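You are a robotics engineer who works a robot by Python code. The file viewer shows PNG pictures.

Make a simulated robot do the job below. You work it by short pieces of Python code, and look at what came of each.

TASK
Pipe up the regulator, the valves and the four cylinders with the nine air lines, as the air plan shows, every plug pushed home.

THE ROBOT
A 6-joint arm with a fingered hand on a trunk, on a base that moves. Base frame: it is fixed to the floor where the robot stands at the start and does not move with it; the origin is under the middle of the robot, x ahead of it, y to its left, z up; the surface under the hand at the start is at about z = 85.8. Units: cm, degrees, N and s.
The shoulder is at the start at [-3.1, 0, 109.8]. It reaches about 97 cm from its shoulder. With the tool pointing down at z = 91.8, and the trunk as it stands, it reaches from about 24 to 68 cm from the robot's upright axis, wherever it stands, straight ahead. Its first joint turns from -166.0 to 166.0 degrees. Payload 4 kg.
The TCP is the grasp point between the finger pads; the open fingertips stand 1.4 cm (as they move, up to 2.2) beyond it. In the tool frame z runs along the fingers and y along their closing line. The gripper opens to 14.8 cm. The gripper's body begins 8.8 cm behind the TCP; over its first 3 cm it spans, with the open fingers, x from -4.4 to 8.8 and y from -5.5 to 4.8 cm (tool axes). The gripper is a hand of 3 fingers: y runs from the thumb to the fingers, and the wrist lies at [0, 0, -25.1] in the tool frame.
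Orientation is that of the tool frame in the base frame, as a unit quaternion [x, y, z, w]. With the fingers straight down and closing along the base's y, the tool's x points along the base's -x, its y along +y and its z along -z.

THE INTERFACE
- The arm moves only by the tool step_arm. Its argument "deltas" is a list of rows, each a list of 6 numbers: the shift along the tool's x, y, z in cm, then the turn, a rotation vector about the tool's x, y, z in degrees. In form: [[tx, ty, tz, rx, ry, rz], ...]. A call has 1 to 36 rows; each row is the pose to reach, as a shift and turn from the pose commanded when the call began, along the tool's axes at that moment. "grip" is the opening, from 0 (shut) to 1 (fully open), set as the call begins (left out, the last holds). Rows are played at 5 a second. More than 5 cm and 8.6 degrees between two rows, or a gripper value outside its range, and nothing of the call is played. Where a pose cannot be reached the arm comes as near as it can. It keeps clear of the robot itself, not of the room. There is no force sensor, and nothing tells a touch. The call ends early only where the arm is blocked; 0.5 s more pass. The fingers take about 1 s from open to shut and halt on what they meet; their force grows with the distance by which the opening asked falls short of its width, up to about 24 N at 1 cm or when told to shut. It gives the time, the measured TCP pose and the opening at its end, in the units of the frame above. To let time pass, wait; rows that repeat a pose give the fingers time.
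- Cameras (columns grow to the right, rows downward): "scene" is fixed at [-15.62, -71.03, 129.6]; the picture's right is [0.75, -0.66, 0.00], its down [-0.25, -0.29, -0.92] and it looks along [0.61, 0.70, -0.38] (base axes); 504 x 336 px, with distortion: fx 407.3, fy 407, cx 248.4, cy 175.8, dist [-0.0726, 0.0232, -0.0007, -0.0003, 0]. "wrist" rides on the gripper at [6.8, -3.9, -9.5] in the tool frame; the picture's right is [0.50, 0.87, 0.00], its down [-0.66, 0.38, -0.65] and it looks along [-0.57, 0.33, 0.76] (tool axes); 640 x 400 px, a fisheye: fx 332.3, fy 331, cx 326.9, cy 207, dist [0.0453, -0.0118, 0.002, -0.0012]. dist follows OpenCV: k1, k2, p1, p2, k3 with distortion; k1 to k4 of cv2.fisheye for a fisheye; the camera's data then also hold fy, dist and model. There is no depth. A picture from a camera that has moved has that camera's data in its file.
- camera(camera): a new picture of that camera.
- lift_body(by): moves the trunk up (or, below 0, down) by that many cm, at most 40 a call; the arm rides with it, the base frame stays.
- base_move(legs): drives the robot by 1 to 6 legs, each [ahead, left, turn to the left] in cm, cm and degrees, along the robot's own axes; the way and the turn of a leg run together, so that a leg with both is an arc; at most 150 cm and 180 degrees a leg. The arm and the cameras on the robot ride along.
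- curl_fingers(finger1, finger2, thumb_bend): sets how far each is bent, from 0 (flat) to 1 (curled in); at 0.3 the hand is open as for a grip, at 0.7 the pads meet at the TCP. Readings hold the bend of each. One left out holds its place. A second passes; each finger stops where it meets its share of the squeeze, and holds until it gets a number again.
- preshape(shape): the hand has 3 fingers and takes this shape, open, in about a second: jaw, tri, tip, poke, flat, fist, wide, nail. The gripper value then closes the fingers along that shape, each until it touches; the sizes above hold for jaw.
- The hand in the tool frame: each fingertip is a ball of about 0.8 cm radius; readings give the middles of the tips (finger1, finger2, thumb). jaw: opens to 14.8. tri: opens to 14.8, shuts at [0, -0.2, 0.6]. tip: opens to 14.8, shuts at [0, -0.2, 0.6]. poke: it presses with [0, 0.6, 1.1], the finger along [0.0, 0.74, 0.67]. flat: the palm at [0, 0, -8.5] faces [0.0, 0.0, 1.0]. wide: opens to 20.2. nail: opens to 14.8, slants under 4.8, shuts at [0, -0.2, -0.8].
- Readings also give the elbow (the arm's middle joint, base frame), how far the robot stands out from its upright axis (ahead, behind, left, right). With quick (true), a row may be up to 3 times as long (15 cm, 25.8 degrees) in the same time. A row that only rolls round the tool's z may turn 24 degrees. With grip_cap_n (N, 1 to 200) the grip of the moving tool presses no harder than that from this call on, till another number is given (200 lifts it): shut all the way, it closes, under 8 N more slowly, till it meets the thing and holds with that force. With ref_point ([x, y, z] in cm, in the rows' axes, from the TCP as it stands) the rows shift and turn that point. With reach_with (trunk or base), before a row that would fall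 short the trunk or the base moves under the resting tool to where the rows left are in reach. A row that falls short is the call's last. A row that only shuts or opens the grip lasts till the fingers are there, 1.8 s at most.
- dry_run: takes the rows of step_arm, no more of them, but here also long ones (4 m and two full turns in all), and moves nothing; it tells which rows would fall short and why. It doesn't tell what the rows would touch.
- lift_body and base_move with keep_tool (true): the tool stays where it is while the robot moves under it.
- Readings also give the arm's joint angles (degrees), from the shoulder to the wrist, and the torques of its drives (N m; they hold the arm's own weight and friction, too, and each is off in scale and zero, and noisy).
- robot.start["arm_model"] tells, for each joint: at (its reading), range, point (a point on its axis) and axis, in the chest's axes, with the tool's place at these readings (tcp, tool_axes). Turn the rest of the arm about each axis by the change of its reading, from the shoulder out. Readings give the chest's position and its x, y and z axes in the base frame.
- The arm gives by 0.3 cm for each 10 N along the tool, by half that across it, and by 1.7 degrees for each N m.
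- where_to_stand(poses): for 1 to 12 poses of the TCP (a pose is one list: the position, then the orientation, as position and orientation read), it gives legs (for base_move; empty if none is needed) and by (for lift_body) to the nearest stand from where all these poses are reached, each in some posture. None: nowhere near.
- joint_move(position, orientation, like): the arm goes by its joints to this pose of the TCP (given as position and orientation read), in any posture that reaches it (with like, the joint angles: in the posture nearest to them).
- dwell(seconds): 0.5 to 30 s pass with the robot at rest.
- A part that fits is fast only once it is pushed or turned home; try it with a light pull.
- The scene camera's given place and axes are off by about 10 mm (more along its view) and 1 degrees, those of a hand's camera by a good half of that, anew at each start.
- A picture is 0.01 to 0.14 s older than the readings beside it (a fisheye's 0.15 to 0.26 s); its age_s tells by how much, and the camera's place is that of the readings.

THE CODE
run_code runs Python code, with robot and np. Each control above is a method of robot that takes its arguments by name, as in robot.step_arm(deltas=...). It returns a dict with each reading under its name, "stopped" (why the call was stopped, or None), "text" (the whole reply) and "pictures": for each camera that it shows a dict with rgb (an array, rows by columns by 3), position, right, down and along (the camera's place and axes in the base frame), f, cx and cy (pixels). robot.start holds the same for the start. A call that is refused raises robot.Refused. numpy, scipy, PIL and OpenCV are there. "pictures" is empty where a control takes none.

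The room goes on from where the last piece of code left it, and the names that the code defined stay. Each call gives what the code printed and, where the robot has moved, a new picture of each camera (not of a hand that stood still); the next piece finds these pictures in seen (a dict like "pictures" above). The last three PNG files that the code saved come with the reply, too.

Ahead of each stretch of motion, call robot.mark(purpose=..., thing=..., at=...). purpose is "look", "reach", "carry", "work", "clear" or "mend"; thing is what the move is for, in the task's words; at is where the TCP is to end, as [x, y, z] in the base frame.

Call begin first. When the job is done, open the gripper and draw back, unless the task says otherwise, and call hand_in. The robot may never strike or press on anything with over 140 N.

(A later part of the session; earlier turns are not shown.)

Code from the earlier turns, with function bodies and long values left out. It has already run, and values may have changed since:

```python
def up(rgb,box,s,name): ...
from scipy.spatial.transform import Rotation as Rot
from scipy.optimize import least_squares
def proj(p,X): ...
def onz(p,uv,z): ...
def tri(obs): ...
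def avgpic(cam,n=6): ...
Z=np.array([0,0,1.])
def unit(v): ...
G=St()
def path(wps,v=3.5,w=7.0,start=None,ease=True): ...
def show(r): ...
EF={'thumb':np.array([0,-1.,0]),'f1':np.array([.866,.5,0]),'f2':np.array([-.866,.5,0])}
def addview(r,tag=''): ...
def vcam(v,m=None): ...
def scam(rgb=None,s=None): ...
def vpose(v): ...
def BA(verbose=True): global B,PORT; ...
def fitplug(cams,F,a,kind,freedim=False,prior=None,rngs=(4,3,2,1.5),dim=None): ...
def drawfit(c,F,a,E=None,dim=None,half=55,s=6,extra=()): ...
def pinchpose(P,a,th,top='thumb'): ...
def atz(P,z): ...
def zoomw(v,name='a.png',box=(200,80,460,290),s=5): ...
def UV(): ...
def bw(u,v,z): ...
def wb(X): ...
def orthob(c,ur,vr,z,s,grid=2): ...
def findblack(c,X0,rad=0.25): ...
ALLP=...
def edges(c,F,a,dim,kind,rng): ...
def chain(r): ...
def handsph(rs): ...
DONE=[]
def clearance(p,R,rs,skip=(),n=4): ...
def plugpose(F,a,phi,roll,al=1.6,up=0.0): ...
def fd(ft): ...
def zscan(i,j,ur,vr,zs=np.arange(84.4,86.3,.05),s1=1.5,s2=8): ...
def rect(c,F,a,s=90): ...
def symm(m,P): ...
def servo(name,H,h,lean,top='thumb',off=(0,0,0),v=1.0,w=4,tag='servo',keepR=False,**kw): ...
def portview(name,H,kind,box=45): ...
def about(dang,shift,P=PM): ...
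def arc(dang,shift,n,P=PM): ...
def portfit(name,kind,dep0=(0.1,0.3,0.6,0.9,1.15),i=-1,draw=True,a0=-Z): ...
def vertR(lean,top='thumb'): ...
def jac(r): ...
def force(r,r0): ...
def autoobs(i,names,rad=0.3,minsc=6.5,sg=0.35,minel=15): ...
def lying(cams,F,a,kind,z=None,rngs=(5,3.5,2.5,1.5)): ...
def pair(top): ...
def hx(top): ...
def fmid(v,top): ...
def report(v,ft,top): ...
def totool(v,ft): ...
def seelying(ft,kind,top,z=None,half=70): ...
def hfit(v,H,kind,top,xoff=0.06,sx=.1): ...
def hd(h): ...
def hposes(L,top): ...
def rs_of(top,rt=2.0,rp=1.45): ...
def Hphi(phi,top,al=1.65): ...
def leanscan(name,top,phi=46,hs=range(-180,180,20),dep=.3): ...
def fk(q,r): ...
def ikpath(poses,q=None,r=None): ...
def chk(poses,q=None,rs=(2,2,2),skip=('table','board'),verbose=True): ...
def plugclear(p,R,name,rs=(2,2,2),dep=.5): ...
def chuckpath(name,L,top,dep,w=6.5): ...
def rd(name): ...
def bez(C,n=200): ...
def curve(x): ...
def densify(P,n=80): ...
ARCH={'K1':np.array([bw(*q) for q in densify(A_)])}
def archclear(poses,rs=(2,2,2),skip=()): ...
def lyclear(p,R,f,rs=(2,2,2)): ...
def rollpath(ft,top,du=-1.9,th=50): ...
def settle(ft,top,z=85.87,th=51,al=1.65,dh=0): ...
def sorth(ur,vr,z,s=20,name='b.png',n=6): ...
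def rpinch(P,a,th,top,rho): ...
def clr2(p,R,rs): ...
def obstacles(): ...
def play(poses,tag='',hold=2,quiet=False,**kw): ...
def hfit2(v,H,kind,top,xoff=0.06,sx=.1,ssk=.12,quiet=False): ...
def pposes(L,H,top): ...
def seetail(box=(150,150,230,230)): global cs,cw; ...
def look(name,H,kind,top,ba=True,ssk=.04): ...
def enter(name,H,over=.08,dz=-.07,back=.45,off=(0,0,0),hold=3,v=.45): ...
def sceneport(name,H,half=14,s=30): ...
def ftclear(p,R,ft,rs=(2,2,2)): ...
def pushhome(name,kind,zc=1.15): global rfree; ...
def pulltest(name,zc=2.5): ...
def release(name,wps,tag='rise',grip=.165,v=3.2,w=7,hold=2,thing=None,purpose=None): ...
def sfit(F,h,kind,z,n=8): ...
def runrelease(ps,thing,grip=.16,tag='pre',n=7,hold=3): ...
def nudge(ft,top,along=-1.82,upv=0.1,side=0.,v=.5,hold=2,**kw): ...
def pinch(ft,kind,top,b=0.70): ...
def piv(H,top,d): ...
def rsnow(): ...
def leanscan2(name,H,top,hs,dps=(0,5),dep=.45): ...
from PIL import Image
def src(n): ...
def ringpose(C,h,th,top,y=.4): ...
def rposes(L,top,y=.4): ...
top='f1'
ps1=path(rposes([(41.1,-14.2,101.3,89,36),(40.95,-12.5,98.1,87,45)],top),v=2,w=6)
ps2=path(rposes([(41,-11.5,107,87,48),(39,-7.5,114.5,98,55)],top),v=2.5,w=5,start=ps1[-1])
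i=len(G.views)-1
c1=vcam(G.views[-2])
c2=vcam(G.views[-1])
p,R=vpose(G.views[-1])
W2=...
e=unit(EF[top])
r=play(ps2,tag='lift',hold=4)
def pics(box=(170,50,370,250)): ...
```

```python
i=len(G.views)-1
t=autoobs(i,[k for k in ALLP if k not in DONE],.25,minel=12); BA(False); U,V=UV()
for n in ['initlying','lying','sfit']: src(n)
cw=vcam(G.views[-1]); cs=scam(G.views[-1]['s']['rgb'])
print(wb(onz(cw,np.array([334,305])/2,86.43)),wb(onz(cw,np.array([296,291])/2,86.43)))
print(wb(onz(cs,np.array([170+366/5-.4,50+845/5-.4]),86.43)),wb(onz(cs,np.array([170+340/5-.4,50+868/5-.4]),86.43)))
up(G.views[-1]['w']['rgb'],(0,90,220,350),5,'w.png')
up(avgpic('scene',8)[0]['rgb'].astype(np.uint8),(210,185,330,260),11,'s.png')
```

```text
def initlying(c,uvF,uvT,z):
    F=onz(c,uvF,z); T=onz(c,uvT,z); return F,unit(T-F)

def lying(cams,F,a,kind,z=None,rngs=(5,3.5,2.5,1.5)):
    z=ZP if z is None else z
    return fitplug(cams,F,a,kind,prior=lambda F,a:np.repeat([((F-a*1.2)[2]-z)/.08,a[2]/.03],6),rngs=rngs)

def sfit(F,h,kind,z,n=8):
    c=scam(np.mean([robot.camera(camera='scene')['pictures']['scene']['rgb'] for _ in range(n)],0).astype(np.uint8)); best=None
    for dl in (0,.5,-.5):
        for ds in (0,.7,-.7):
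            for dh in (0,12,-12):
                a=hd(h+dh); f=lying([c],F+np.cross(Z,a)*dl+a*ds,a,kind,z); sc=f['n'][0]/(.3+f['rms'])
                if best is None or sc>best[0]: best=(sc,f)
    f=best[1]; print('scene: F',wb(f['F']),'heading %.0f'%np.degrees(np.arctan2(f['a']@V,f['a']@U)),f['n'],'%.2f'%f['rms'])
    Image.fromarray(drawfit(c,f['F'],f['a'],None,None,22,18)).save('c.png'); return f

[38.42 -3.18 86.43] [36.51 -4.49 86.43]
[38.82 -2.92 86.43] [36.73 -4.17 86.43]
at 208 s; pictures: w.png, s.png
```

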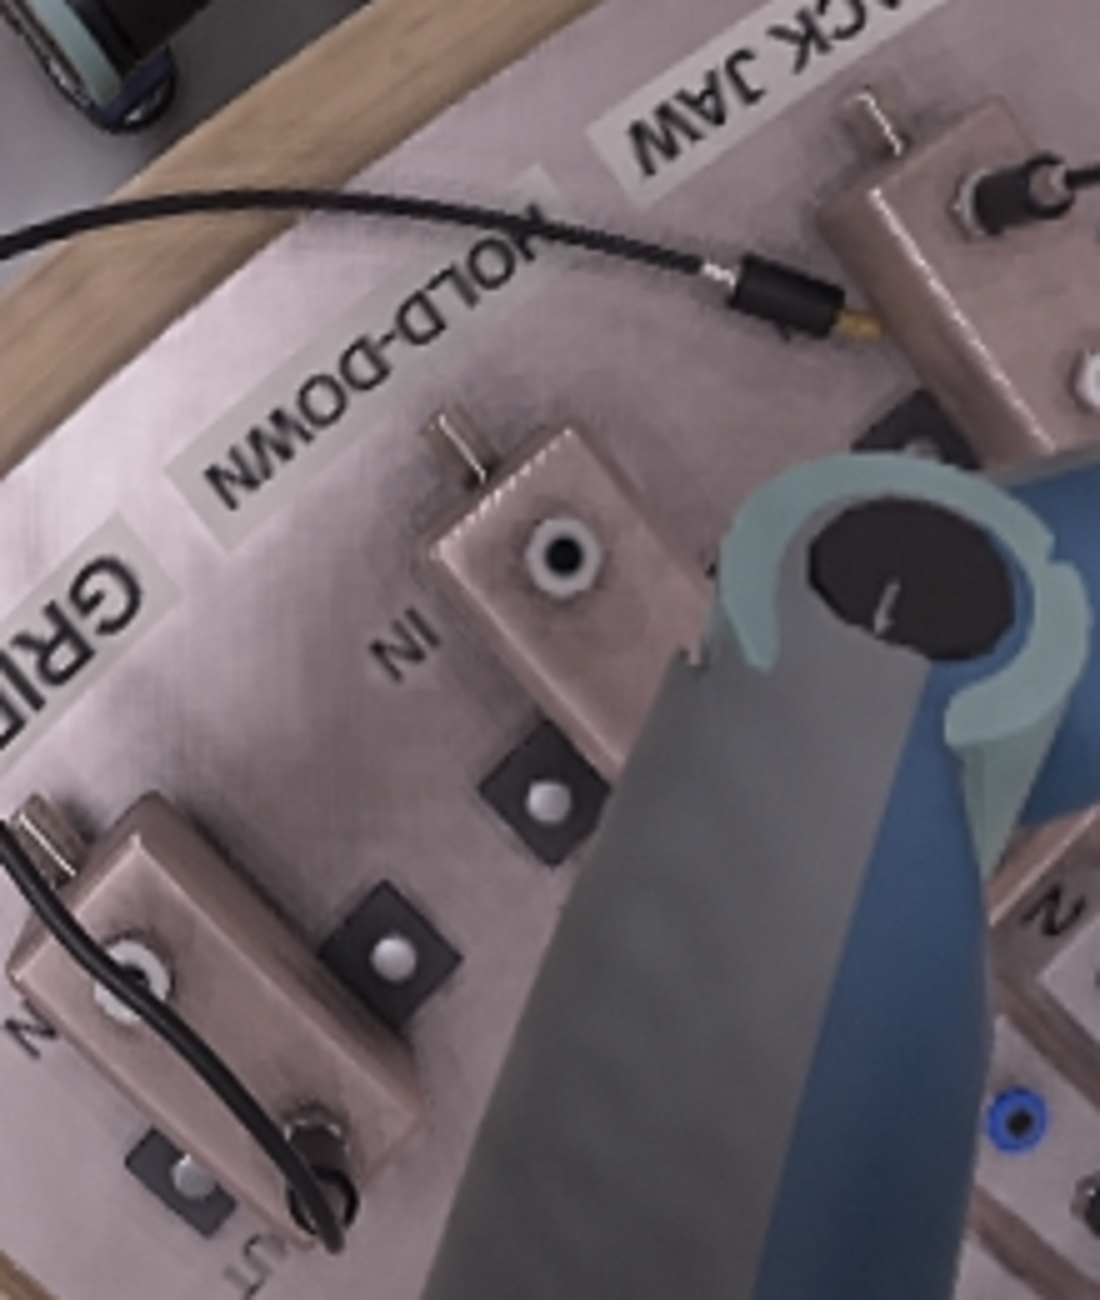

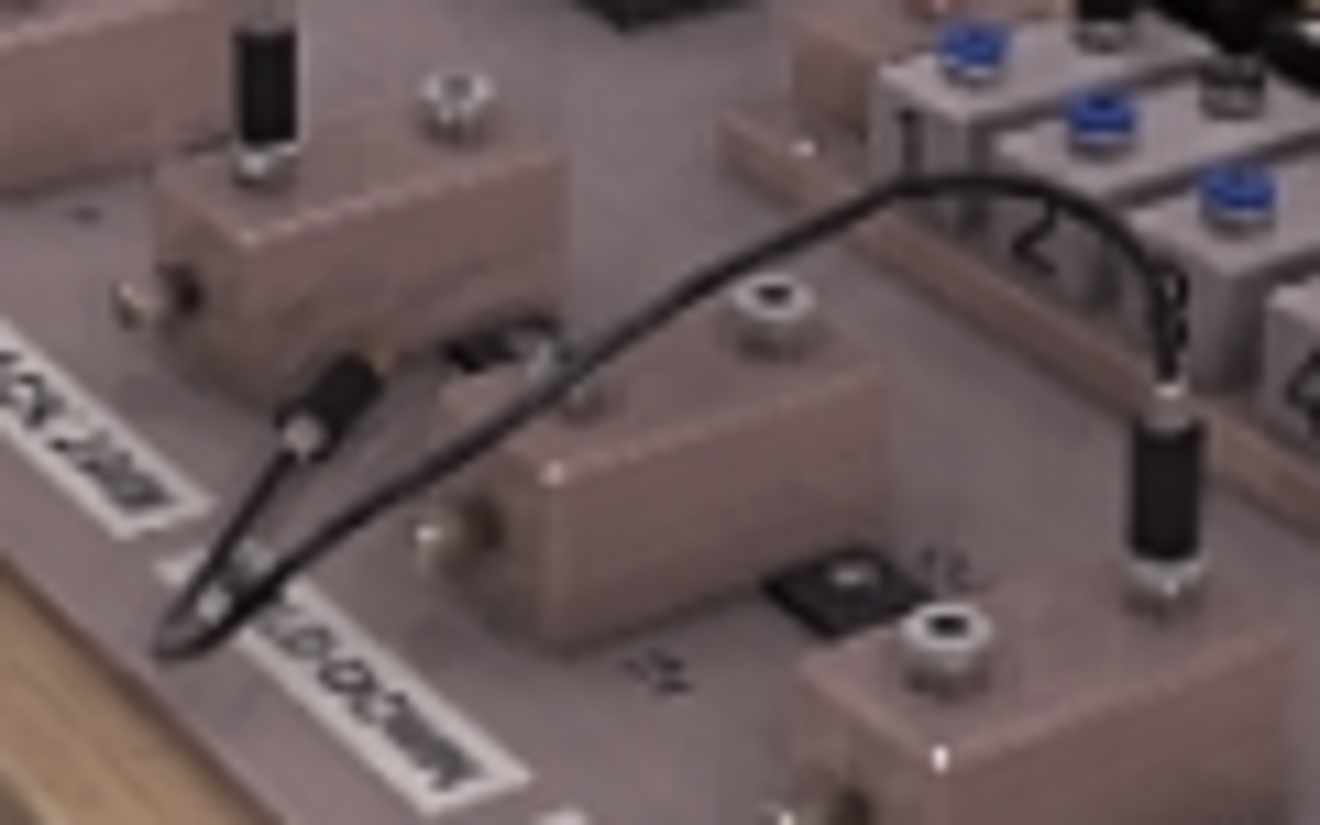

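```python
ft=lying([cw,cs],bw(38.45,-3.15,86.43),hd(33),'k',86.43); print(wb(ft['F']),np.degrees(np.arctan2(ft['a']@V,ft['a']@U)),ft['a'][2],ft['n'],ft['rms'])
f2_=fitplug([cw,cs],ft['F'],ft['a'],'k'); print(wb(f2_['F']),wb(f2_['a']),f2_['n'],f2_['rms'],f2_['sd'])
Image.fromarray(drawfit(cw,ft['F'],ft['a'],ft['E'][0],None,45,10,extra=[bw(u,v,z) for u in(36.1,43.9) for v in(-2.3,1.5) for z in (85.8,89.72)])).save('a.png')
for al in (1.65,1.9,2.1):
  for dh in (0,10,20):
    for th in (45,51):
        a=Rot.from_euler('z',dh,degrees=True).apply(ft['a']); p,R=pinchpose(atz(ft['F']-ft['a']*al,86.65),a,th,'f1')
        print(al,dh,th,clearance(p,R,(2,2,1.7),n=4))
```

```text
[38.34 -3.29 86.5 ] 34.20747738706449 0.007891567510478377 [54, 33] 0.5677539220801848
[38.34 -3.31 86.6 ] [0.83 0.55 0.08] [53, 37] 0.5941578569062563 [0.01 0.02 0.04 0.01 0.03]
1.65 0 45 [(-1.14, 'f2.1', 'HD'), (-0.24, 'f2.0', 'HDrod'), (-0.14, 'f2.2', 'board'), (-0.11, 'f1.2', 'BJ')]
1.65 0 51 [(-1.02, 'f2.1', 'HD'), (-0.49, 'f2.0', 'HDrod'), (-0.16, 'f2.2', 'board'), (-0.07, 'th.2', 'BJ')]
1.65 10 45 [(-1.9, 'f2.0', 'HD'), (-0.38, 'f1.2', 'BJ'), (-0.14, 'f2.2', 'board'), (-0.09, 'f2.0', 'HDrod')]
1.65 10 51 [(-1.76, 'f2.0', 'HD'), (-0.4, 'f2.0', 'HDrod'), (-0.16, 'f2.2', 'board'), (-0.12, 'f1.2', 'BJ')]
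1.65 20 45 [(-1.89, 'f2.0', 'HD'), (-0.92, 'f2.0', 'c_HDin'), (-0.61, 'f1.2', 'BJ'), (-0.14, 'f2.2', 'board')]
1.65 20 51 [(-2.04, 'f2.0', 'HD'), (-0.49, 'f2.0', 'c_HDin'), (-0.32, 'f1.2', 'BJ'), (-0.16, 'f2.2', 'board')]
1.9 0 45 [(-0.93, 'f2.1', 'HD'), (-0.36, 'f2.0', 'HDrod'), (-0.14, 'f2.2', 'board'), (0.03, 'f1.2', 'BJ')]
1.9 0 51 [(-0.81, 'f2.1', 'HD'), (-0.63, 'f2.0', 'HDrod'), (-0.16, 'f2.2', 'board'), (0.09, 'th.2', 'BJ')]
1.9 10 45 [(-1.69, 'f2.0', 'HD'), (-0.31, 'f2.0', 'HDrod'), (-0.24, 'f1.2', 'BJ'), (-0.14, 'f2.2', 'board')]
1.9 10 51 [(-1.56, 'f2.0', 'HD'), (-0.65, 'f2.0', 'HDrod'), (-0.16, 'f2.2', 'board'), (0.01, 'f1.2', 'BJ')]
1.9 20 45 [(-2.03, 'f2.0', 'HD'), (-0.75, 'f2.0', 'c_HDin'), (-0.47, 'f1.2', 'BJ'), (-0.14, 'f2.2', 'board')]
1.9 20 51 [(-2.18, 'f2.0', 'HD'), (-0.35, 'f2.0', 'c_HDin'), (-0.18, 'f1.2', 'BJ'), (-0.16, 'f2.2', 'board')]
2.1 0 45 [(-0.77, 'f2.1', 'HD'), (-0.45, 'f2.0', 'HDrod'), (-0.14, 'f2.2', 'board'), (0.14, 'f1.2', 'BJ')]
2.1 0 51 [(-0.81, 'f2.1', 'HD'), (-0.74, 'f2.0', 'HDrod'), (-0.16, 'f2.2', 'board'), (0.24, 'th.2', 'BJ')]
2.1 10 45 [(-1.53, 'f2.0', 'HD'), (-0.46, 'f2.0', 'HDrod'), (-0.14, 'f2.2', 'board'), (-0.13, 'f1.2', 'BJ')]
2.1 10 51 [(-1.56, 'f2.1', 'HD'), (-0.83, 'f2.0', 'HDrod'), (-0.16, 'f2.2', 'board'), (0.12, 'f1.2', 'BJ')]
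2.1 20 45 [(-2.14, 'f2.0', 'HD'), (-0.58, 'f2.0', 'c_HDin'), (-0.36, 'f1.2', 'BJ'), (-0.14, 'f2.2', 'board')]
2.1 20 51 [(-2.3, 'f2.0', 'HD'), (-0.22, 'f2.0', 'c_HDin'), (-0.16, 'f2.2', 'board'), (-0.09, 'f2.0', 'HDrod')]
at 208 s; pictures: a.png
```

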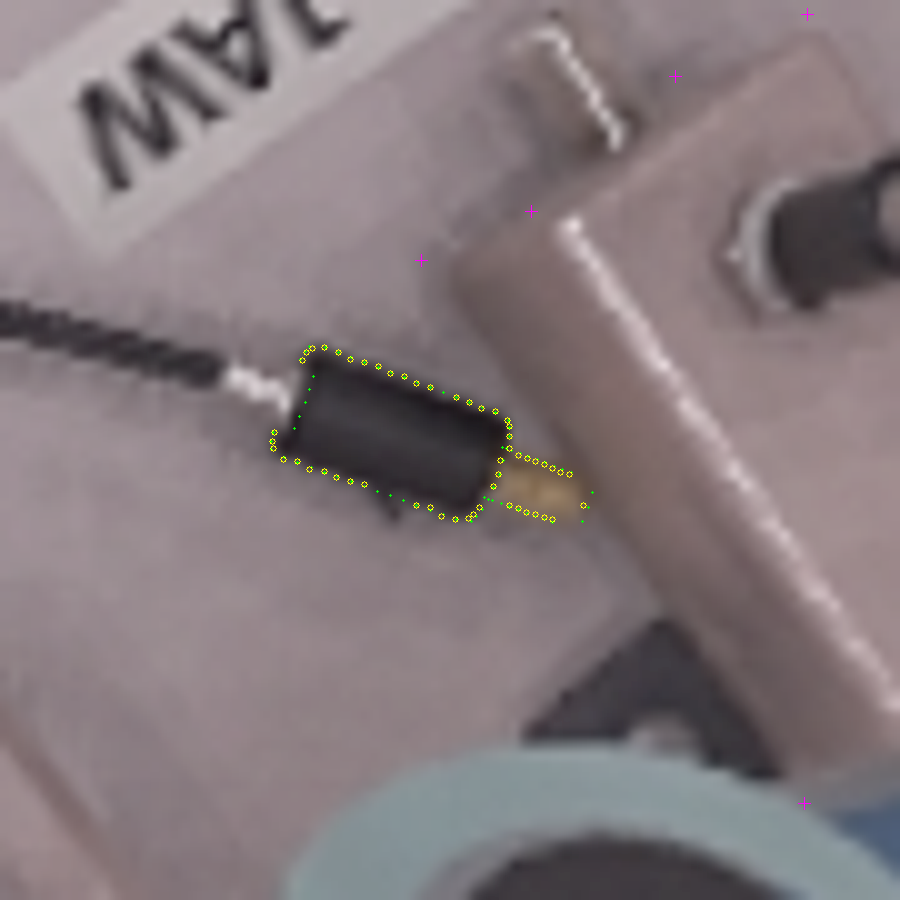

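```python
for q in [(570,428),(430,548),(715,600),(140,830),(12,975),(425,1110)]:
    print(q,wb(onz(cw,np.array(q)/5+[-.4,89.6],89.72)))
for q in [(432,428),(458,412)]: print('rod',wb(onz(cw,np.array(q)/5+[-.4,89.6],87.75)))
_obs1=obstacles
def obstacles():
    out=[]
    for nm,lo,hi in _obs1():
        if nm in('FJ','BJ','HD','GR'): lo=[36.45,lo[1],lo[2]]
        if nm.endswith('rod'): lo=[34.6,lo[1],lo[2]]; hi=[36.5,hi[1],hi[2]]
        out.append((nm,lo,hi))
    return out
for al in (1.65,1.85):
  for dh in (0,-6,-12,-18):
    for th,rho in ((45,0),(51,0),(47,-8)):
        a=Rot.from_euler('z',dh,degrees=True).apply(ft['a']); p,R=rpinch(atz(ft['F']-ft['a']*al,86.65),a,th,'f1',rho)
        print(al,dh,th,rho,clearance(p,R,(2,2,1.75),skip=('board',),n=4))
```

```text
(570, 428) [36.39 -9.83 89.72]
(430, 548) [ 36.37 -13.31  89.72]
(715, 600) [40.79 -9.69 89.72]
(140, 830) [ 36.41 -20.83  89.72]
(12, 975) [ 36.49 -24.54  89.72]
(425, 1110) [ 43.93 -20.78  89.72]
rod [ 34.78 -11.76  87.75]
rod [ 34.87 -11.16  87.75]
1.65 0 45 0 [(-0.79, 'f2.1', 'HD'), (-0.24, 'f2.0', 'HDrod'), (-0.11, 'f1.2', 'BJ'), (0.66, 'f2.2', 'table')]
1.65 0 51 0 [(-0.67, 'f2.1', 'HD'), (-0.49, 'f2.0', 'HDrod'), (-0.01, 'th.2', 'BJ'), (0.64, 'f2.2', 'table')]
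1.65 0 47 -8 [(-0.58, 'f2.1', 'HD'), (-0.41, 'f1.2', 'BJ'), (0.19, 'f2.0', 'HDrod'), (0.53, 'th.2', 'table')]
1.65 -6 45 0 [(-0.29, 'f2.1', 'HD'), (-0.14, 'th.2', 'BJ'), (-0.1, 'f2.0', 'HDrod'), (0.66, 'f2.2', 'table')]
1.65 -6 51 0 [(-0.31, 'f2.0', 'HDrod'), (-0.27, 'f2.1', 'HD'), (-0.14, 'th.2', 'BJ'), (0.64, 'f2.2', 'table')]
1.65 -6 47 -8 [(-0.26, 'f1.2', 'BJ'), (-0.1, 'f2.1', 'HD'), (0.33, 'f2.0', 'HDrod'), (0.53, 'th.2', 'table')]
1.65 -12 45 0 [(-0.25, 'th.2', 'BJ'), (0.11, 'f2.0', 'HDrod'), (0.14, 'f2.1', 'HD'), (0.36, 'th.1', 'BJrod')]
1.65 -12 51 0 [(-0.25, 'th.2', 'BJ'), (-0.03, 'f2.0', 'HDrod'), (0.19, 'f2.1', 'HD'), (0.41, 'th.1', 'BJrod')]
1.65 -12 47 -8 [(-0.23, 'th.2', 'BJ'), (0.32, 'f2.1', 'HD'), (0.49, 'th.1', 'BJrod'), (0.53, 'th.2', 'table')]
1.65 -18 45 0 [(-0.36, 'th.2', 'BJ'), (0.06, 'th.1', 'BJrod'), (0.52, 'f2.0', 'HDrod'), (0.61, 'f2.1', 'HD')]
1.65 -18 51 0 [(-0.36, 'th.2', 'BJ'), (0.12, 'th.1', 'BJrod'), (0.48, 'f2.0', 'HDrod'), (0.63, 'f2.1', 'HD')]
1.65 -18 47 -8 [(-0.35, 'th.2', 'BJ'), (0.21, 'th.1', 'BJrod'), (0.53, 'th.2', 'table'), (0.74, 'f2.1', 'HD')]
1.85 0 45 0 [(-0.63, 'f2.1', 'HD'), (-0.33, 'f2.0', 'HDrod'), (0.0, 'f1.2', 'BJ'), (0.66, 'f2.2', 'table')]
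1.85 0 51 0 [(-0.63, 'f2.1', 'HD'), (-0.6, 'f2.0', 'HDrod'), (0.16, 'th.2', 'BJ'), (0.64, 'f2.2', 'table')]
1.85 0 47 -8 [(-0.44, 'f2.1', 'HD'), (-0.3, 'f1.2', 'BJ'), (0.1, 'f2.0', 'HDrod'), (0.53, 'th.2', 'table')]
1.85 -6 45 0 [(-0.27, 'f2.1', 'HD'), (-0.2, 'f2.0', 'HDrod'), (0.03, 'th.2', 'BJ'), (0.66, 'f2.2', 'table')]
1.85 -6 51 0 [(-0.42, 'f2.0', 'HDrod'), (-0.22, 'f2.1', 'HD'), (0.02, 'th.2', 'BJ'), (0.64, 'f2.2', 'table')]
1.85 -6 47 -8 [(-0.15, 'f1.2', 'BJ'), (-0.08, 'f2.1', 'HD'), (0.24, 'f2.0', 'HDrod'), (0.53, 'th.2', 'table')]
1.85 -12 45 0 [(-0.09, 'th.2', 'BJ'), (0.04, 'f2.0', 'HDrod'), (0.2, 'f2.1', 'HD'), (0.51, 'th.1', 'BJrod')]
1.85 -12 51 0 [(-0.1, 'th.2', 'BJ'), (-0.08, 'f2.0', 'HDrod'), (0.27, 'f2.1', 'HD'), (0.56, 'th.1', 'BJrod')]
1.85 -12 47 -8 [(-0.08, 'th.2', 'BJ'), (0.38, 'f2.1', 'HD'), (0.5, 'f2.0', 'HDrod'), (0.53, 'th.2', 'table')]
1.85 -18 45 0 [(-0.19, 'th.2', 'BJ'), (0.19, 'th.1', 'BJrod'), (0.5, 'f2.0', 'HDrod'), (0.61, 'f2.1', 'HD')]
1.85 -18 51 0 [(-0.19, 'th.2', 'BJ'), (0.25, 'th.1', 'BJrod'), (0.48, 'f2.0', 'HDrod'), (0.63, 'f2.1', 'HD')]
1.85 -18 47 -8 [(-0.17, 'th.2', 'BJ'), (0.34, 'th.1', 'BJrod'), (0.53, 'th.2', 'table'), (0.74, 'f2.1', 'HD')]
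at 208 s; pictures: none, as the robot has not moved
```

```python
def fittube(X0,obs,fix=(),L=None,sm=.25):
    # obs: list of (cam, pixel array); X0 control points
    X0=np.array(X0,float)
    def f(x):
        X=x.reshape(-1,3); D=densify(X,300); res=[]
        for c,px in obs:
            uv=proj(c,D); A=uv[:-1]; B=uv[1:]-A
            for q in px:
                t=np.clip(((q-A)*B).sum(1)/((B*B).sum(1)+1e-9),0,1); d=A+B*t[:,None]-q; j=np.argmin((d*d).sum(1)); res+=list(d[j]/.7)
        for j,P in fix: res+=list((X[j]-P)/.05)
        s=np.linalg.norm(np.diff(X,axis=0),axis=1); res+=list((s-s.mean())/.3)
        res+=list((np.diff(X,3,axis=0)*sm).ravel())
        if L: res.append((np.linalg.norm(np.diff(D,axis=0),axis=1).sum()-L)/.7)
        return np.array(res)
    so=least_squares(f,X0.ravel(),loss='soft_l1',max_nfev=60); X=so.x.reshape(-1,3); D=densify(X,200)
    print('rms %.2f length %.1f'%(np.sqrt(np.mean(so.fun**2)),np.linalg.norm(np.diff(D,axis=0),axis=1).sum())); return D
Sp=np.array([(1170,380),(1165,290),(1100,215),(990,183),(890,190),(700,285),(560,385),(380,505),(240,615),(170,655),(175,630),(225,550),(290,455)])/11+[209.55,184.55]
Wp=np.array([(335,1245),(290,1170),(210,1060),(120,970),(50,880),(0,825),(0,245),(120,213),(260,198),(420,210),(560,237),(700,268)])/5+[-.4,89.6]
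A0=PORT['GRout']+Z*3.22; E0=ft['F']-ft['a']*3.22
X0=densify([A0,bw(41,-22.5,97.5),bw(36,-21,97),bw(31,-19,93),bw(28.5,-15,89),bw(29.5,-10,87),E0],12)
D=fittube(X0,[(cs,Sp),(cw,Wp)],fix=[(0,A0),(-1,E0)],L=39.3)
s=np.r_[0,np.cumsum(np.linalg.norm(np.diff(D,axis=0),axis=1))]
for j in range(0,199,12):
    t=wb(unit(D[j+1]-D[j])); print('%.1f'%s[j],np.round(wb(D[j]),1),'hd %.0f el %.0f'%(np.degrees(np.arctan2(t[1],t[0])),np.degrees(np.arcsin(t[2]))))
```

```text
rms 0.26 length 39.1
0.0 [ 42.6 -22.7  94. ] hd 51 el 79
2.6 [ 42.2 -22.1  96.4] hd 147 el 50
4.8 [ 40.5 -21.3  97.6] hd 162 el 18
7.2 [ 38.2 -20.8  98. ] hd 174 el 1
9.6 [ 35.9 -20.7  97.8] hd -178 el -12
11.9 [ 33.7 -20.8  97.1] hd 178 el -23
14.3 [ 31.5 -20.7  96.1] hd 176 el -23
16.6 [ 29.4 -20.4  95.2] hd 167 el -29
19.0 [ 27.7 -19.6  93.8] hd 134 el -46
21.4 [ 27.  -18.2  92. ] hd 96 el -44
23.7 [ 27.2 -16.4  90.6] hd 75 el -34
26.0 [ 27.8 -14.5  89.3] hd 69 el -34
28.4 [ 28.6 -12.7  88. ] hd 61 el -28
30.7 [ 29.8 -10.9  87.1] hd 52 el -17
33.1 [31.3 -9.2 86.6] hd 45 el -5
35.4 [33.  -7.6 86.5] hd 42 el 0
37.7 [34.7 -6.  86.5] hd 43 el -1
at 208 s; pictures: none, as the robot has not moved
```

```python
A=wb(A0)
for h in (100,110,120,130):
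  for z,th in ((96,60),(96,68),(100,65),(100,72),(104,72)):
    d=np.sqrt(37.5**2-(z-94)**2); C=(A[0]+d*np.cos(np.radians(h)),A[1]+d*np.sin(np.radians(h)),z,h,th)
    ps=path(rposes([C],'f1',0),v=3,w=7); Q=ikpath(ps)
    p,R=ps[-1]; print(np.round(C,1),np.round(Q[-1,:7]),'%.2f'%Q[-1,7],clearance(p,R,(1.4,1.4,1.4),n=1),archclear([ps[-1]]))
```

```text
[ 36.1  14.1  96.  100.   60. ] [ 19.  27.   0. 118.  61.  74. -95.] 0.00 [(3.75, 'f2.1', 'c_FJin')] [(-1.9, 'body', 'K1', 0)]
[ 36.1  14.1  96.  100.   68. ] [ 21.  32.   0. 117.  64.  80. -99.] 0.00 [(3.52, 'f2.1', 'c_FJin')] [(-2.7, 'body', 'K1', 0)]
[ 36.2  13.7 100.  100.   65. ] [ 21.  25.   0. 117.  61.  81. -93.] 0.00 [(7.46, 'f2.1', 'c_FJin')] [(-1.7, 'palm', 'K1', 0)]
[ 36.2  13.7 100.  100.   72. ] [ 22.  29.   0. 116.  64.  86. -97.] 0.00 [(6.7, 'body', 'P_BJin')] [(-0.9, 'palm', 'K1', 0)]
[ 36.3  12.9 104.  100.   72. ] [ 24.  25.   0. 115.  63.  89. -92.] 0.00 [(10.34, 'palm', 'P_BJin')] [(-0.5, 'f2.0', 'K1', 0)]
[ 29.8  12.5  96.  110.   60. ] [  21.   25.    0.  123.   52.   76. -101.] 0.00 [(4.94, 'f2.0', 'c_FJin')] [(0.5, 'palm', 'K1', 0)]
[ 29.8  12.5  96.  110.   68. ] [  22.   31.    0.  121.   54.   82. -104.] 0.00 [(3.82, 'palm', 'P_BJin')] [(-0.1, 'palm', 'K1', 0)]
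[ 29.9  12.  100.  110.   65. ] [ 23.  23.   0. 121.  52.  84. -99.] 0.00 [(7.94, 'palm', 'P_BJin')] [(1.6, 'palm', 'K1', 0)]
[ 29.9  12.  100.  110.   72. ] [  24.   28.    0.  120.   54.   89. -102.] 0.00 [(6.61, 'palm', 'P_BJin')] [(0.9, 'palm', 'K1', 0)]
[ 30.2  11.2 104.  110.   72. ] [ 25.  23.   0. 119.  53.  93. -98.] 0.00 [(10.23, 'palm', 'P_BJin')] [(2.9, 'f2.0', 'K1', 0)]
[ 23.9   9.7  96.  120.   60. ] [  23.   24.    0.  127.   42.   78. -107.] 0.00 [(7.02, 'palm', 'P_BJin')] [(4.5, 'palm', 'K1', 0)]
[ 23.9   9.7  96.  120.   68. ] [  24.   29.    0.  124.   43.   84. -109.] 0.00 [(5.49, 'palm', 'P_BJin')] [(3.7, 'palm', 'K1', 0)]
[ 24.1   9.3 100.  120.   65. ] [  25.   22.    0.  125.   42.   86. -105.] 0.00 [(9.13, 'palm', 'P_BJin')] [(5.5, 'palm', 'K1', 0)]
[ 24.1   9.3 100.  120.   72. ] [  26.   27.    0.  123.   43.   91. -107.] 0.00 [(7.84, 'palm', 'P_BJin')] [(4.8, 'palm', 'K1', 0)]
[ 24.5   8.6 104.  120.   72. ] [  27.   22.    0.  122.   42.   96. -104.] 0.00 [(11.13, 'palm', 'P_BJin')] [(6.6, 'palm', 'K1', 0)]
[ 18.5   5.9  96.  130.   60. ] [  26.   23.    0.  130.   32.   79. -112.] 0.00 [(9.77, 'palm', 'P_BJin')] [(8.4, 'palm', 'K1', 0)]
[ 18.5   5.9  96.  130.   68. ] [  27.   29.    0.  127.   32.   84. -114.] 0.00 [(8.36, 'palm', 'P_BJin')] [(7.7, 'palm', 'K1', 0)]
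[ 18.8   5.6 100.  130.   65. ] [  28.   21.    0.  128.   31.   87. -111.] 0.00 [(11.5, 'palm', 'P_BJin')] [(9.3, 'palm', 'K1', 0)]
[ 18.8   5.6 100.  130.   72. ] [  28.   26.    0.  126.   31.   92. -113.] 0.00 [(10.17, 'palm', 'P_BJin')] [(8.5, 'palm', 'K1', 0)]
[ 19.4   5.  104.  130.   72. ] [  29.   21.    0.  124.   31.   98. -110.] 0.00 [(13.09, 'palm', 'P_BJin')] [(10.2, 'palm', 'K1', 0)]
at 208 s; pictures: none, as the robot has not moved
```

```python
top='f1'
ps1=path(rposes([(33.2,-19.3,102.5,160,40),(31.6,-20.6,98,172,41),(30.8,-20.65,95.8,173,42)],top,0),v=3.5,w=7.5)
Q=chk(ps1,rs=(3,3,3)); ARCH['tmp']=D; print(archclear(ps1,(3,3,3))); del ARCH['tmp']
robot.mark(purpose='mend',thing='black air line of GRIPPER OUT: fingers round its tube',at=ps1[-1][0].tolist())
r=play(ps1,tag='scoop',hold=2,grip=.25); pics((170,110,370,280))
```

```text
rows 12 end q [  34.   34.    0.   91.   -8.   88. -136.] min margin [120.  84.  99.  56. 123.   2.  36.] min q6 88 max step 6 err 0.00 clear ((5.55, 'th.1', 'c_GRin'), 11)
[(1.5, 'f2.2', 'tmp', 10), (14.4, 'f2.2', 'K1', 0)]
t 211.2 pos [27.33, -25.63, 96.33] err [ 0.   -0.04  0.08] rot err [-0.1   0.19  0.03] gap 3.54 stopped None
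  tips [[2.33, 1.33, 0.61], [-2.24, 1.27, 0.61], [0.05, -2.68, 0.54]] bend [0.6, 0.6, 0.6] 
  q [34.0, 34.0, 0.0, 91.1, -7.7, 87.9, -135.7] tau [1.77, -21.04, -0.13, -5.03, -0.27, 0.52, 0.13]
at 211 s; pictures: scene, wrist, w.png, s.png
```

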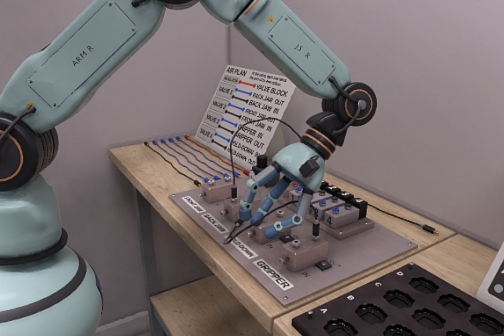

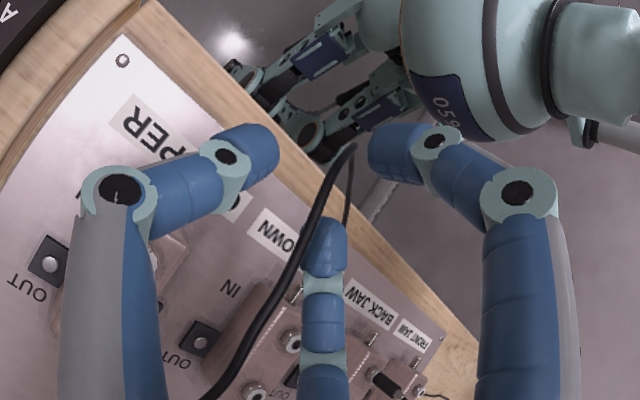

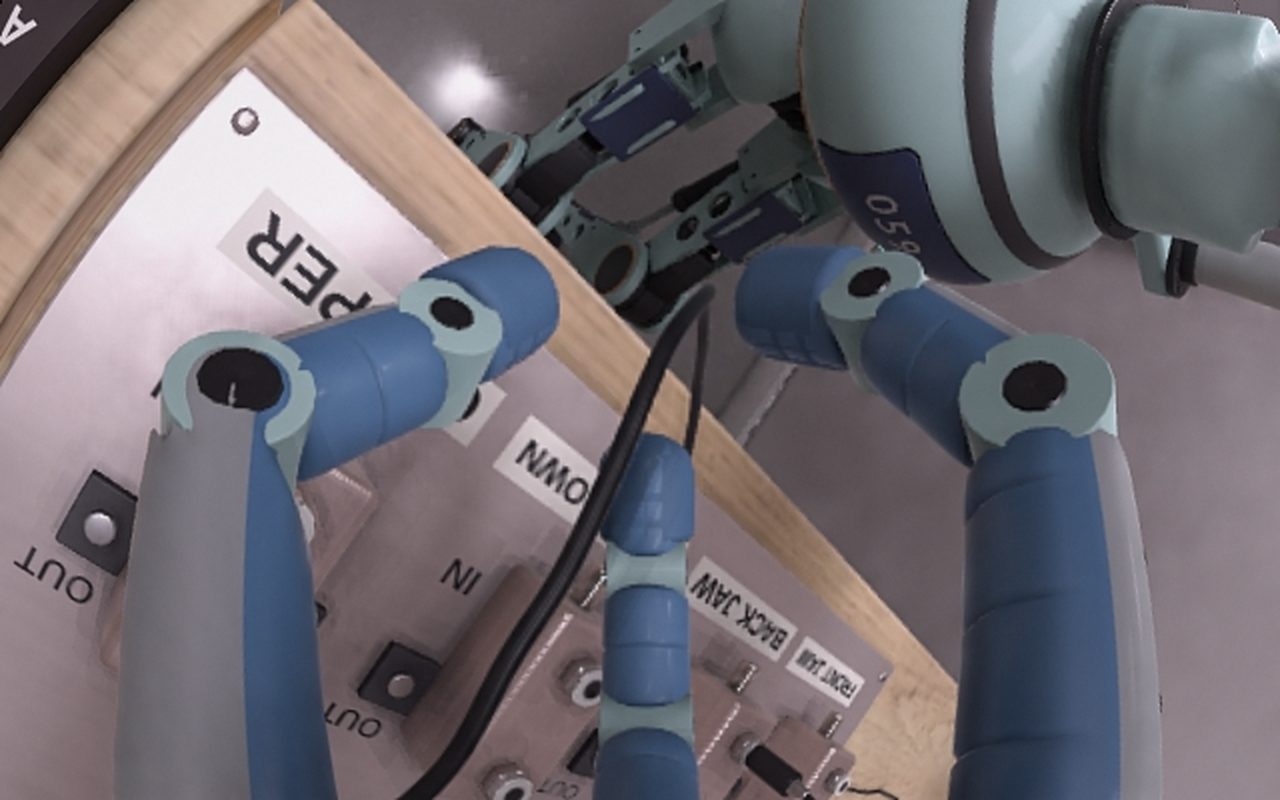

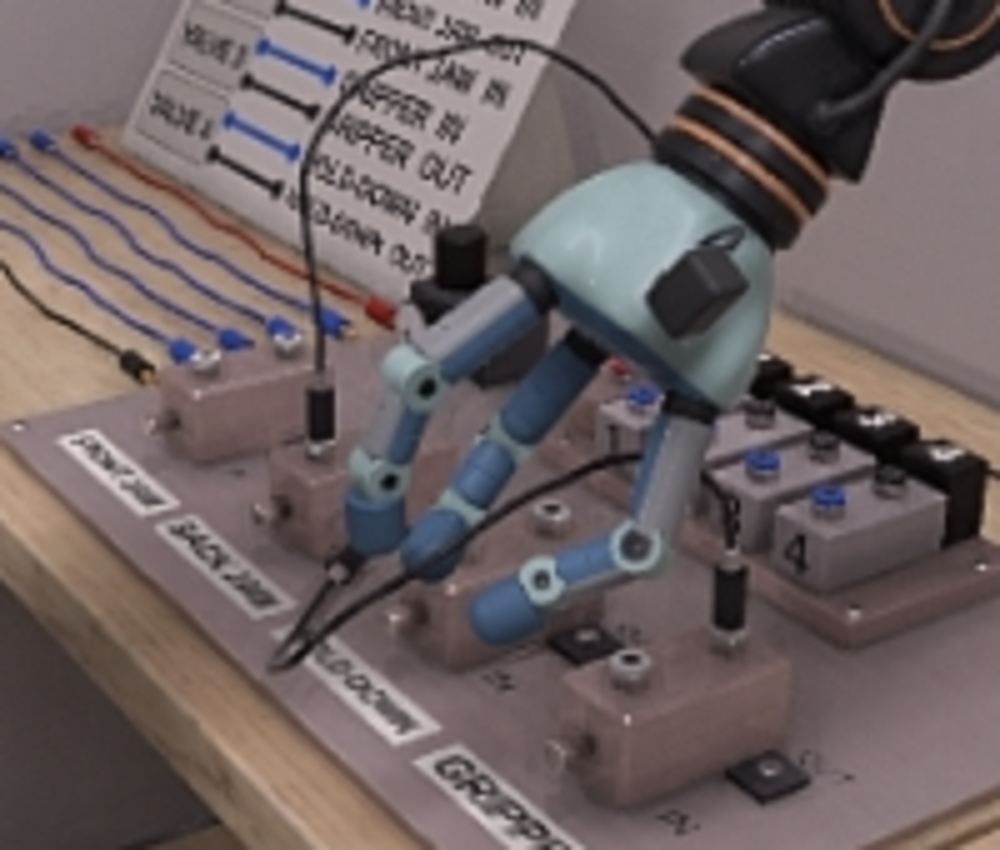

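```python
c3=vcam(G.views[-1]); W3=np.array([(420,795),(470,735),(520,645),(575,560),(615,470),(650,380),(680,320),(708,293),(702,330),(696,390),(690,440)])/2-.25
D=fittube(D[::18].tolist()[:11]+[E0],[(cs,Sp),(cw,Wp),(c3,W3)],fix=[(0,A0),(-1,E0)],L=39.3)
def intool(D,top,zs=(-3,-1.5,0,.6,1.5,3)):
    p,R=vpose(G.views[-1]); T=R.inv().apply(D-p); j0=np.linalg.norm(T-[0,0,.6],axis=1).argmin()
    for z in zs:
        lo=max(0,j0-30); j=lo+np.abs(T[lo:j0+25,2]-z).argmin(); print('z %.2f side %.2f up %.2f'%(T[j,2],T[j]@hx(top),T[j]@unit(EF[top])))
intool(D,top); print(hx(top),wb(G.R.apply(hx(top))))
```

```text
rms 0.53 length 38.6
z -2.93 side 0.31 up -1.55
z -1.58 side 0.25 up -0.81
z 0.03 side 0.31 up -0.29
z 0.58 side 0.36 up -0.18
z 1.53 side 0.48 up -0.00
z 3.05 side 0.78 up 0.34
[-0.5   0.87  0.  ] [ 0.12  0.99 -0.  ]
at 211 s; pictures: none, as the robot has not moved
```

```python
d=G.R.apply(hx(top)*.33-unit(EF[top])*.28)
r=play([(G.p+d*k,G.R) for k in (.6,1,1)],tag='ring',hold=2,grip=.038)
Image.fromarray(zoomw(G.views[-1],None,(230,90,430,290),6)).save('a.png')
```

```text
t 212.7 pos [27.57, -25.45, 96.05] err [-0.05 -0.12 -0.01] rot err [-0.1   0.19  0.03] gap 0.89 stopped None
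  tips [[0.55, 0.31, 0.27], [-0.25, 0.16, 0.24], [0.0, -0.63, 0.32]] bend [0.71, 0.73, 0.68] 
  q [33.6, 34.2, 0.0, 90.9, -7.5, 87.9, -135.3] tau [1.93, -20.37, -0.11, -5.44, -0.29, 0.64, 0.04]
at 213 s; pictures: scene, wrist, a.png
```

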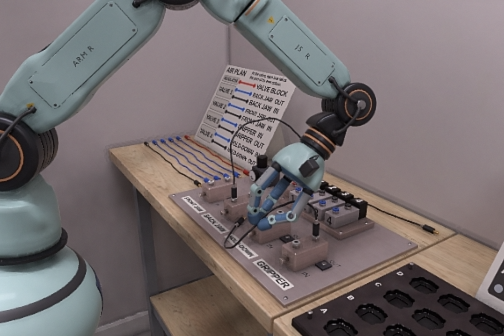

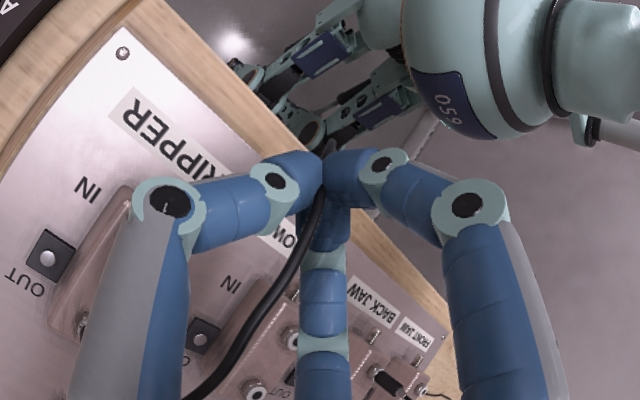

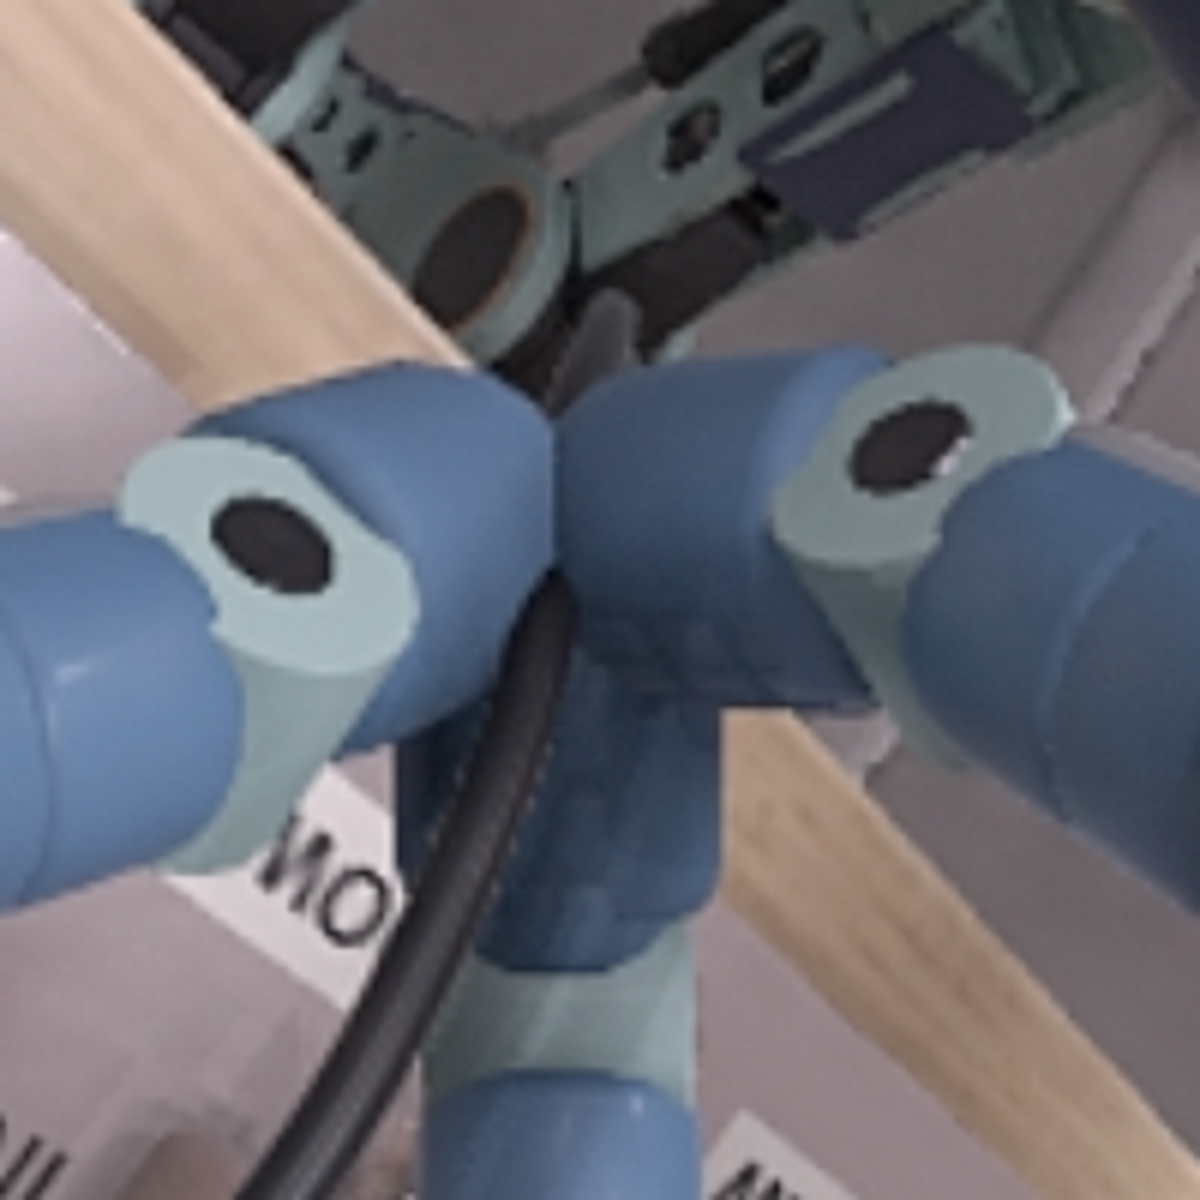

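```python
r=robot.curl_fingers(finger1=.684,finger2=.684,thumb_bend=.684); G.r=r; show(r); addview(r,'ring'); print(r['text'][:600])
Image.fromarray(zoomw(G.views[-1],None,(230,90,430,290),6)).save('a.png')
```

```text
t 213.6 pos [27.56, -25.46, 96.05] err [-0.06 -0.13 -0.01] rot err [-0.1   0.19  0.03] gap 0.5 stopped None
  tips [[1.05, 0.64, 0.58], [-1.0, 0.53, 0.57], [0.03, -1.11, 0.58]] bend [0.68, 0.68, 0.68] 
  q [33.6, 34.2, 0.0, 90.9, -7.5, 87.9, -135.3] tau [1.77, -20.65, -0.35, -5.53, -0.25, 0.59, 0.04]
time_s: 213.6
position: [27.56, -25.46, 96.05]
orientation: [-0.109, 0.927, 0.141, -0.331]
finger_gap: 0.5
shape: fingers
bend: [0.68, 0.68, 0.68]
fingertips: [[1.05, 0.64, 0.58], [-1.0, 0.53, 0.57], [0.03, -1.11, 0.58]]
joint angles: [33.6, 34.2, 0.0, 90.9, -7.5, 87.9, -135.3]
joint torques: [1.77, -20.65, -0.35, -5.53, -0.25, 0.59, 0.04]
elbow: [21.18, -13.61, 135.38]
trunk travel left (down, up): [-25.0, 6.7]
robot x, y, heading: [0.38, -0.42, -0.1]
stands out: [50.4, 29.3, 33.1, 36.1]
chest position: [-6.09, -0.01, 110.26]
chest axes: [[0.988, 0.0, -0.1542], [0.0, 1.0, 0.0], [0.1542, 0.0,
at 214 s; pictures: scene, wrist, a.png
```

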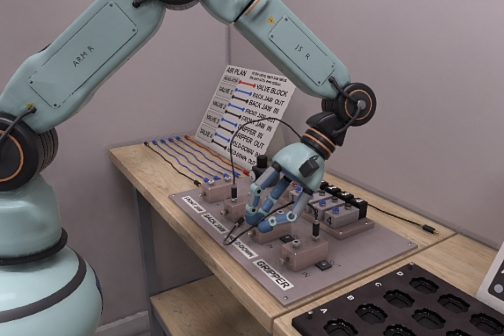

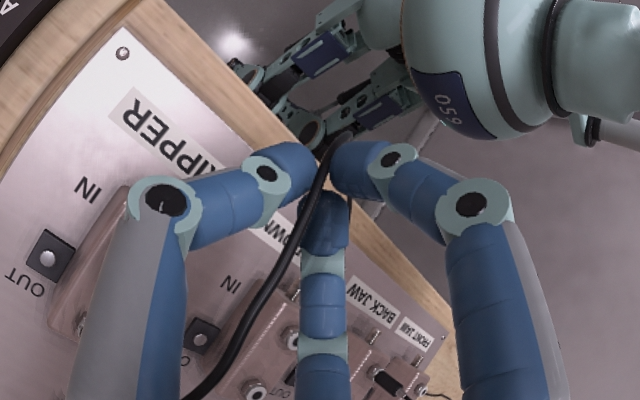

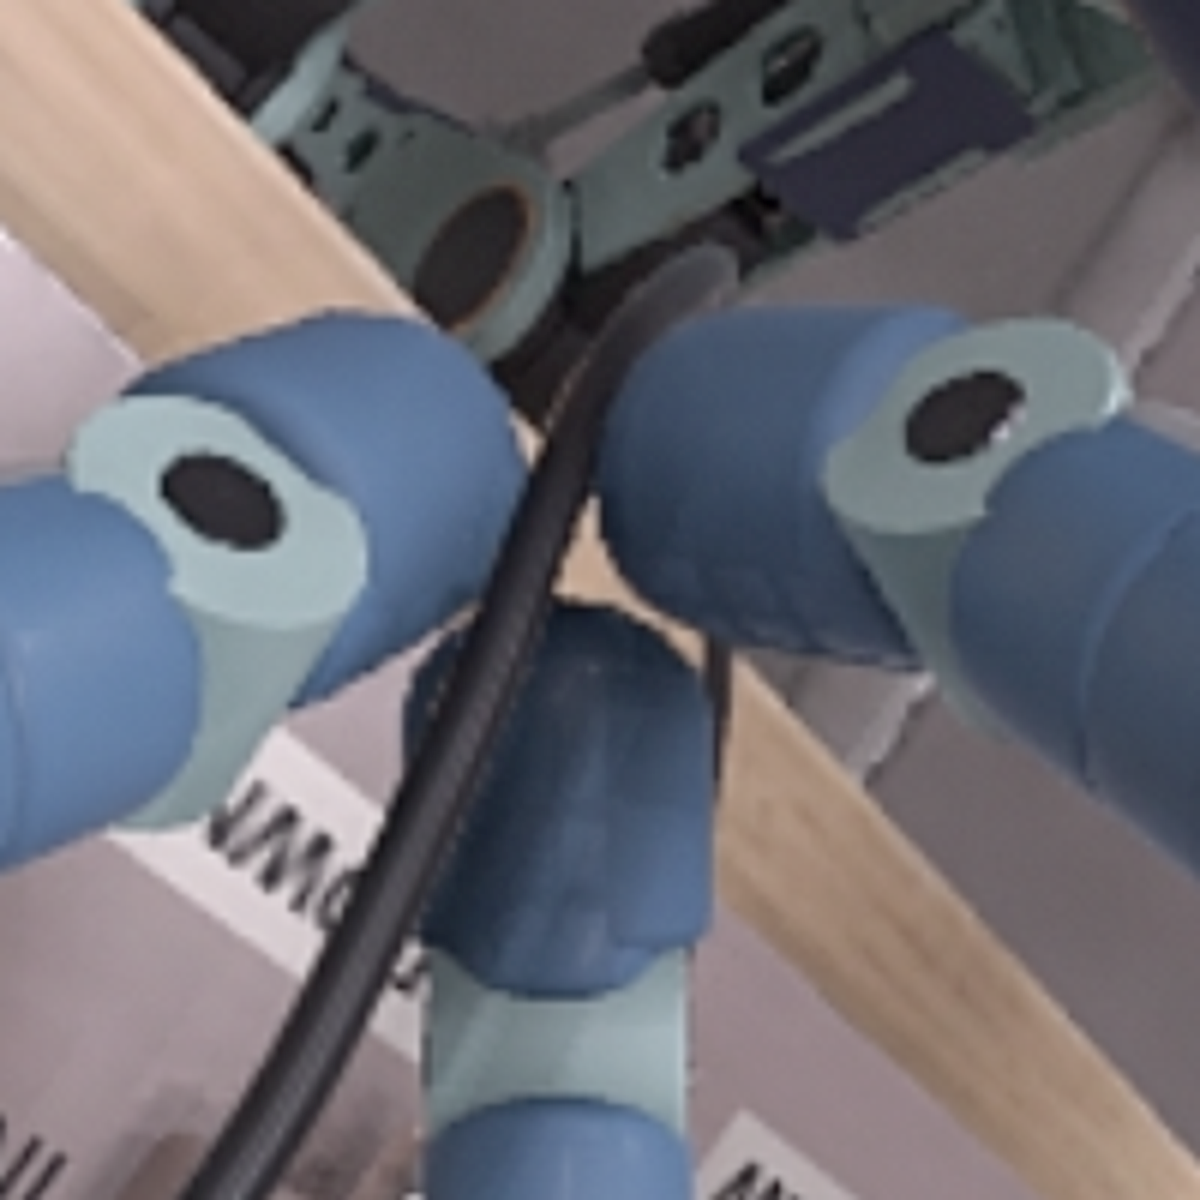

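```python
r=robot.curl_fingers(finger1=.692,finger2=.689,thumb_bend=.688); G.r=r; show(r); addview(r,'ring'); print(np.hypot(*np.array(r['fingertips'])[:,:2].T))
Image.fromarray(zoomw(G.views[-1],None,(230,90,430,290),6)).save('a.png')
def polar(d,h,z,th,hh=None): return (A[0]+d*np.cos(np.radians(h)),A[1]+d*np.sin(np.radians(h)),z,h if hh is None else hh,th)
ps2=path(rposes([polar(16,158,96.5,52,156),polar(21,142,97.5,61,139),polar(26,128,98.5,66,125)],top,0),v=1.6,w=4)
Q=chk(ps2,rs=(1.4,1.4,1.4)); print(archclear(ps2))
```

```text
t 214.5 pos [27.56, -25.46, 96.05] err [-0.06 -0.13 -0.01] rot err [-0.1   0.19  0.03] gap 0.43 stopped None
  tips [[0.86, 0.45, 0.57], [-1.0, 0.53, 0.57], [0.07, -1.28, 0.65]] bend [0.69, 0.68, 0.68] 
  q [33.6, 34.2, 0.0, 90.9, -7.5, 87.9, -135.3] tau [2.0, -20.48, -0.47, -5.3, -0.26, 0.65, 0.07]
[0.97 1.13 1.28]
rows 16 end q [  36.   32.    0.  109.   29.   96. -109.] min margin [127.  82.  99.  38. 135.  16.  37.] min q6 89 max step 3 err 0.01 clear ((5.94, 'th.1', 'c_GRin'), 0)
[(5.5, 'f2.0', 'K1', 15)]
at 215 s; pictures: scene, wrist, a.png
```

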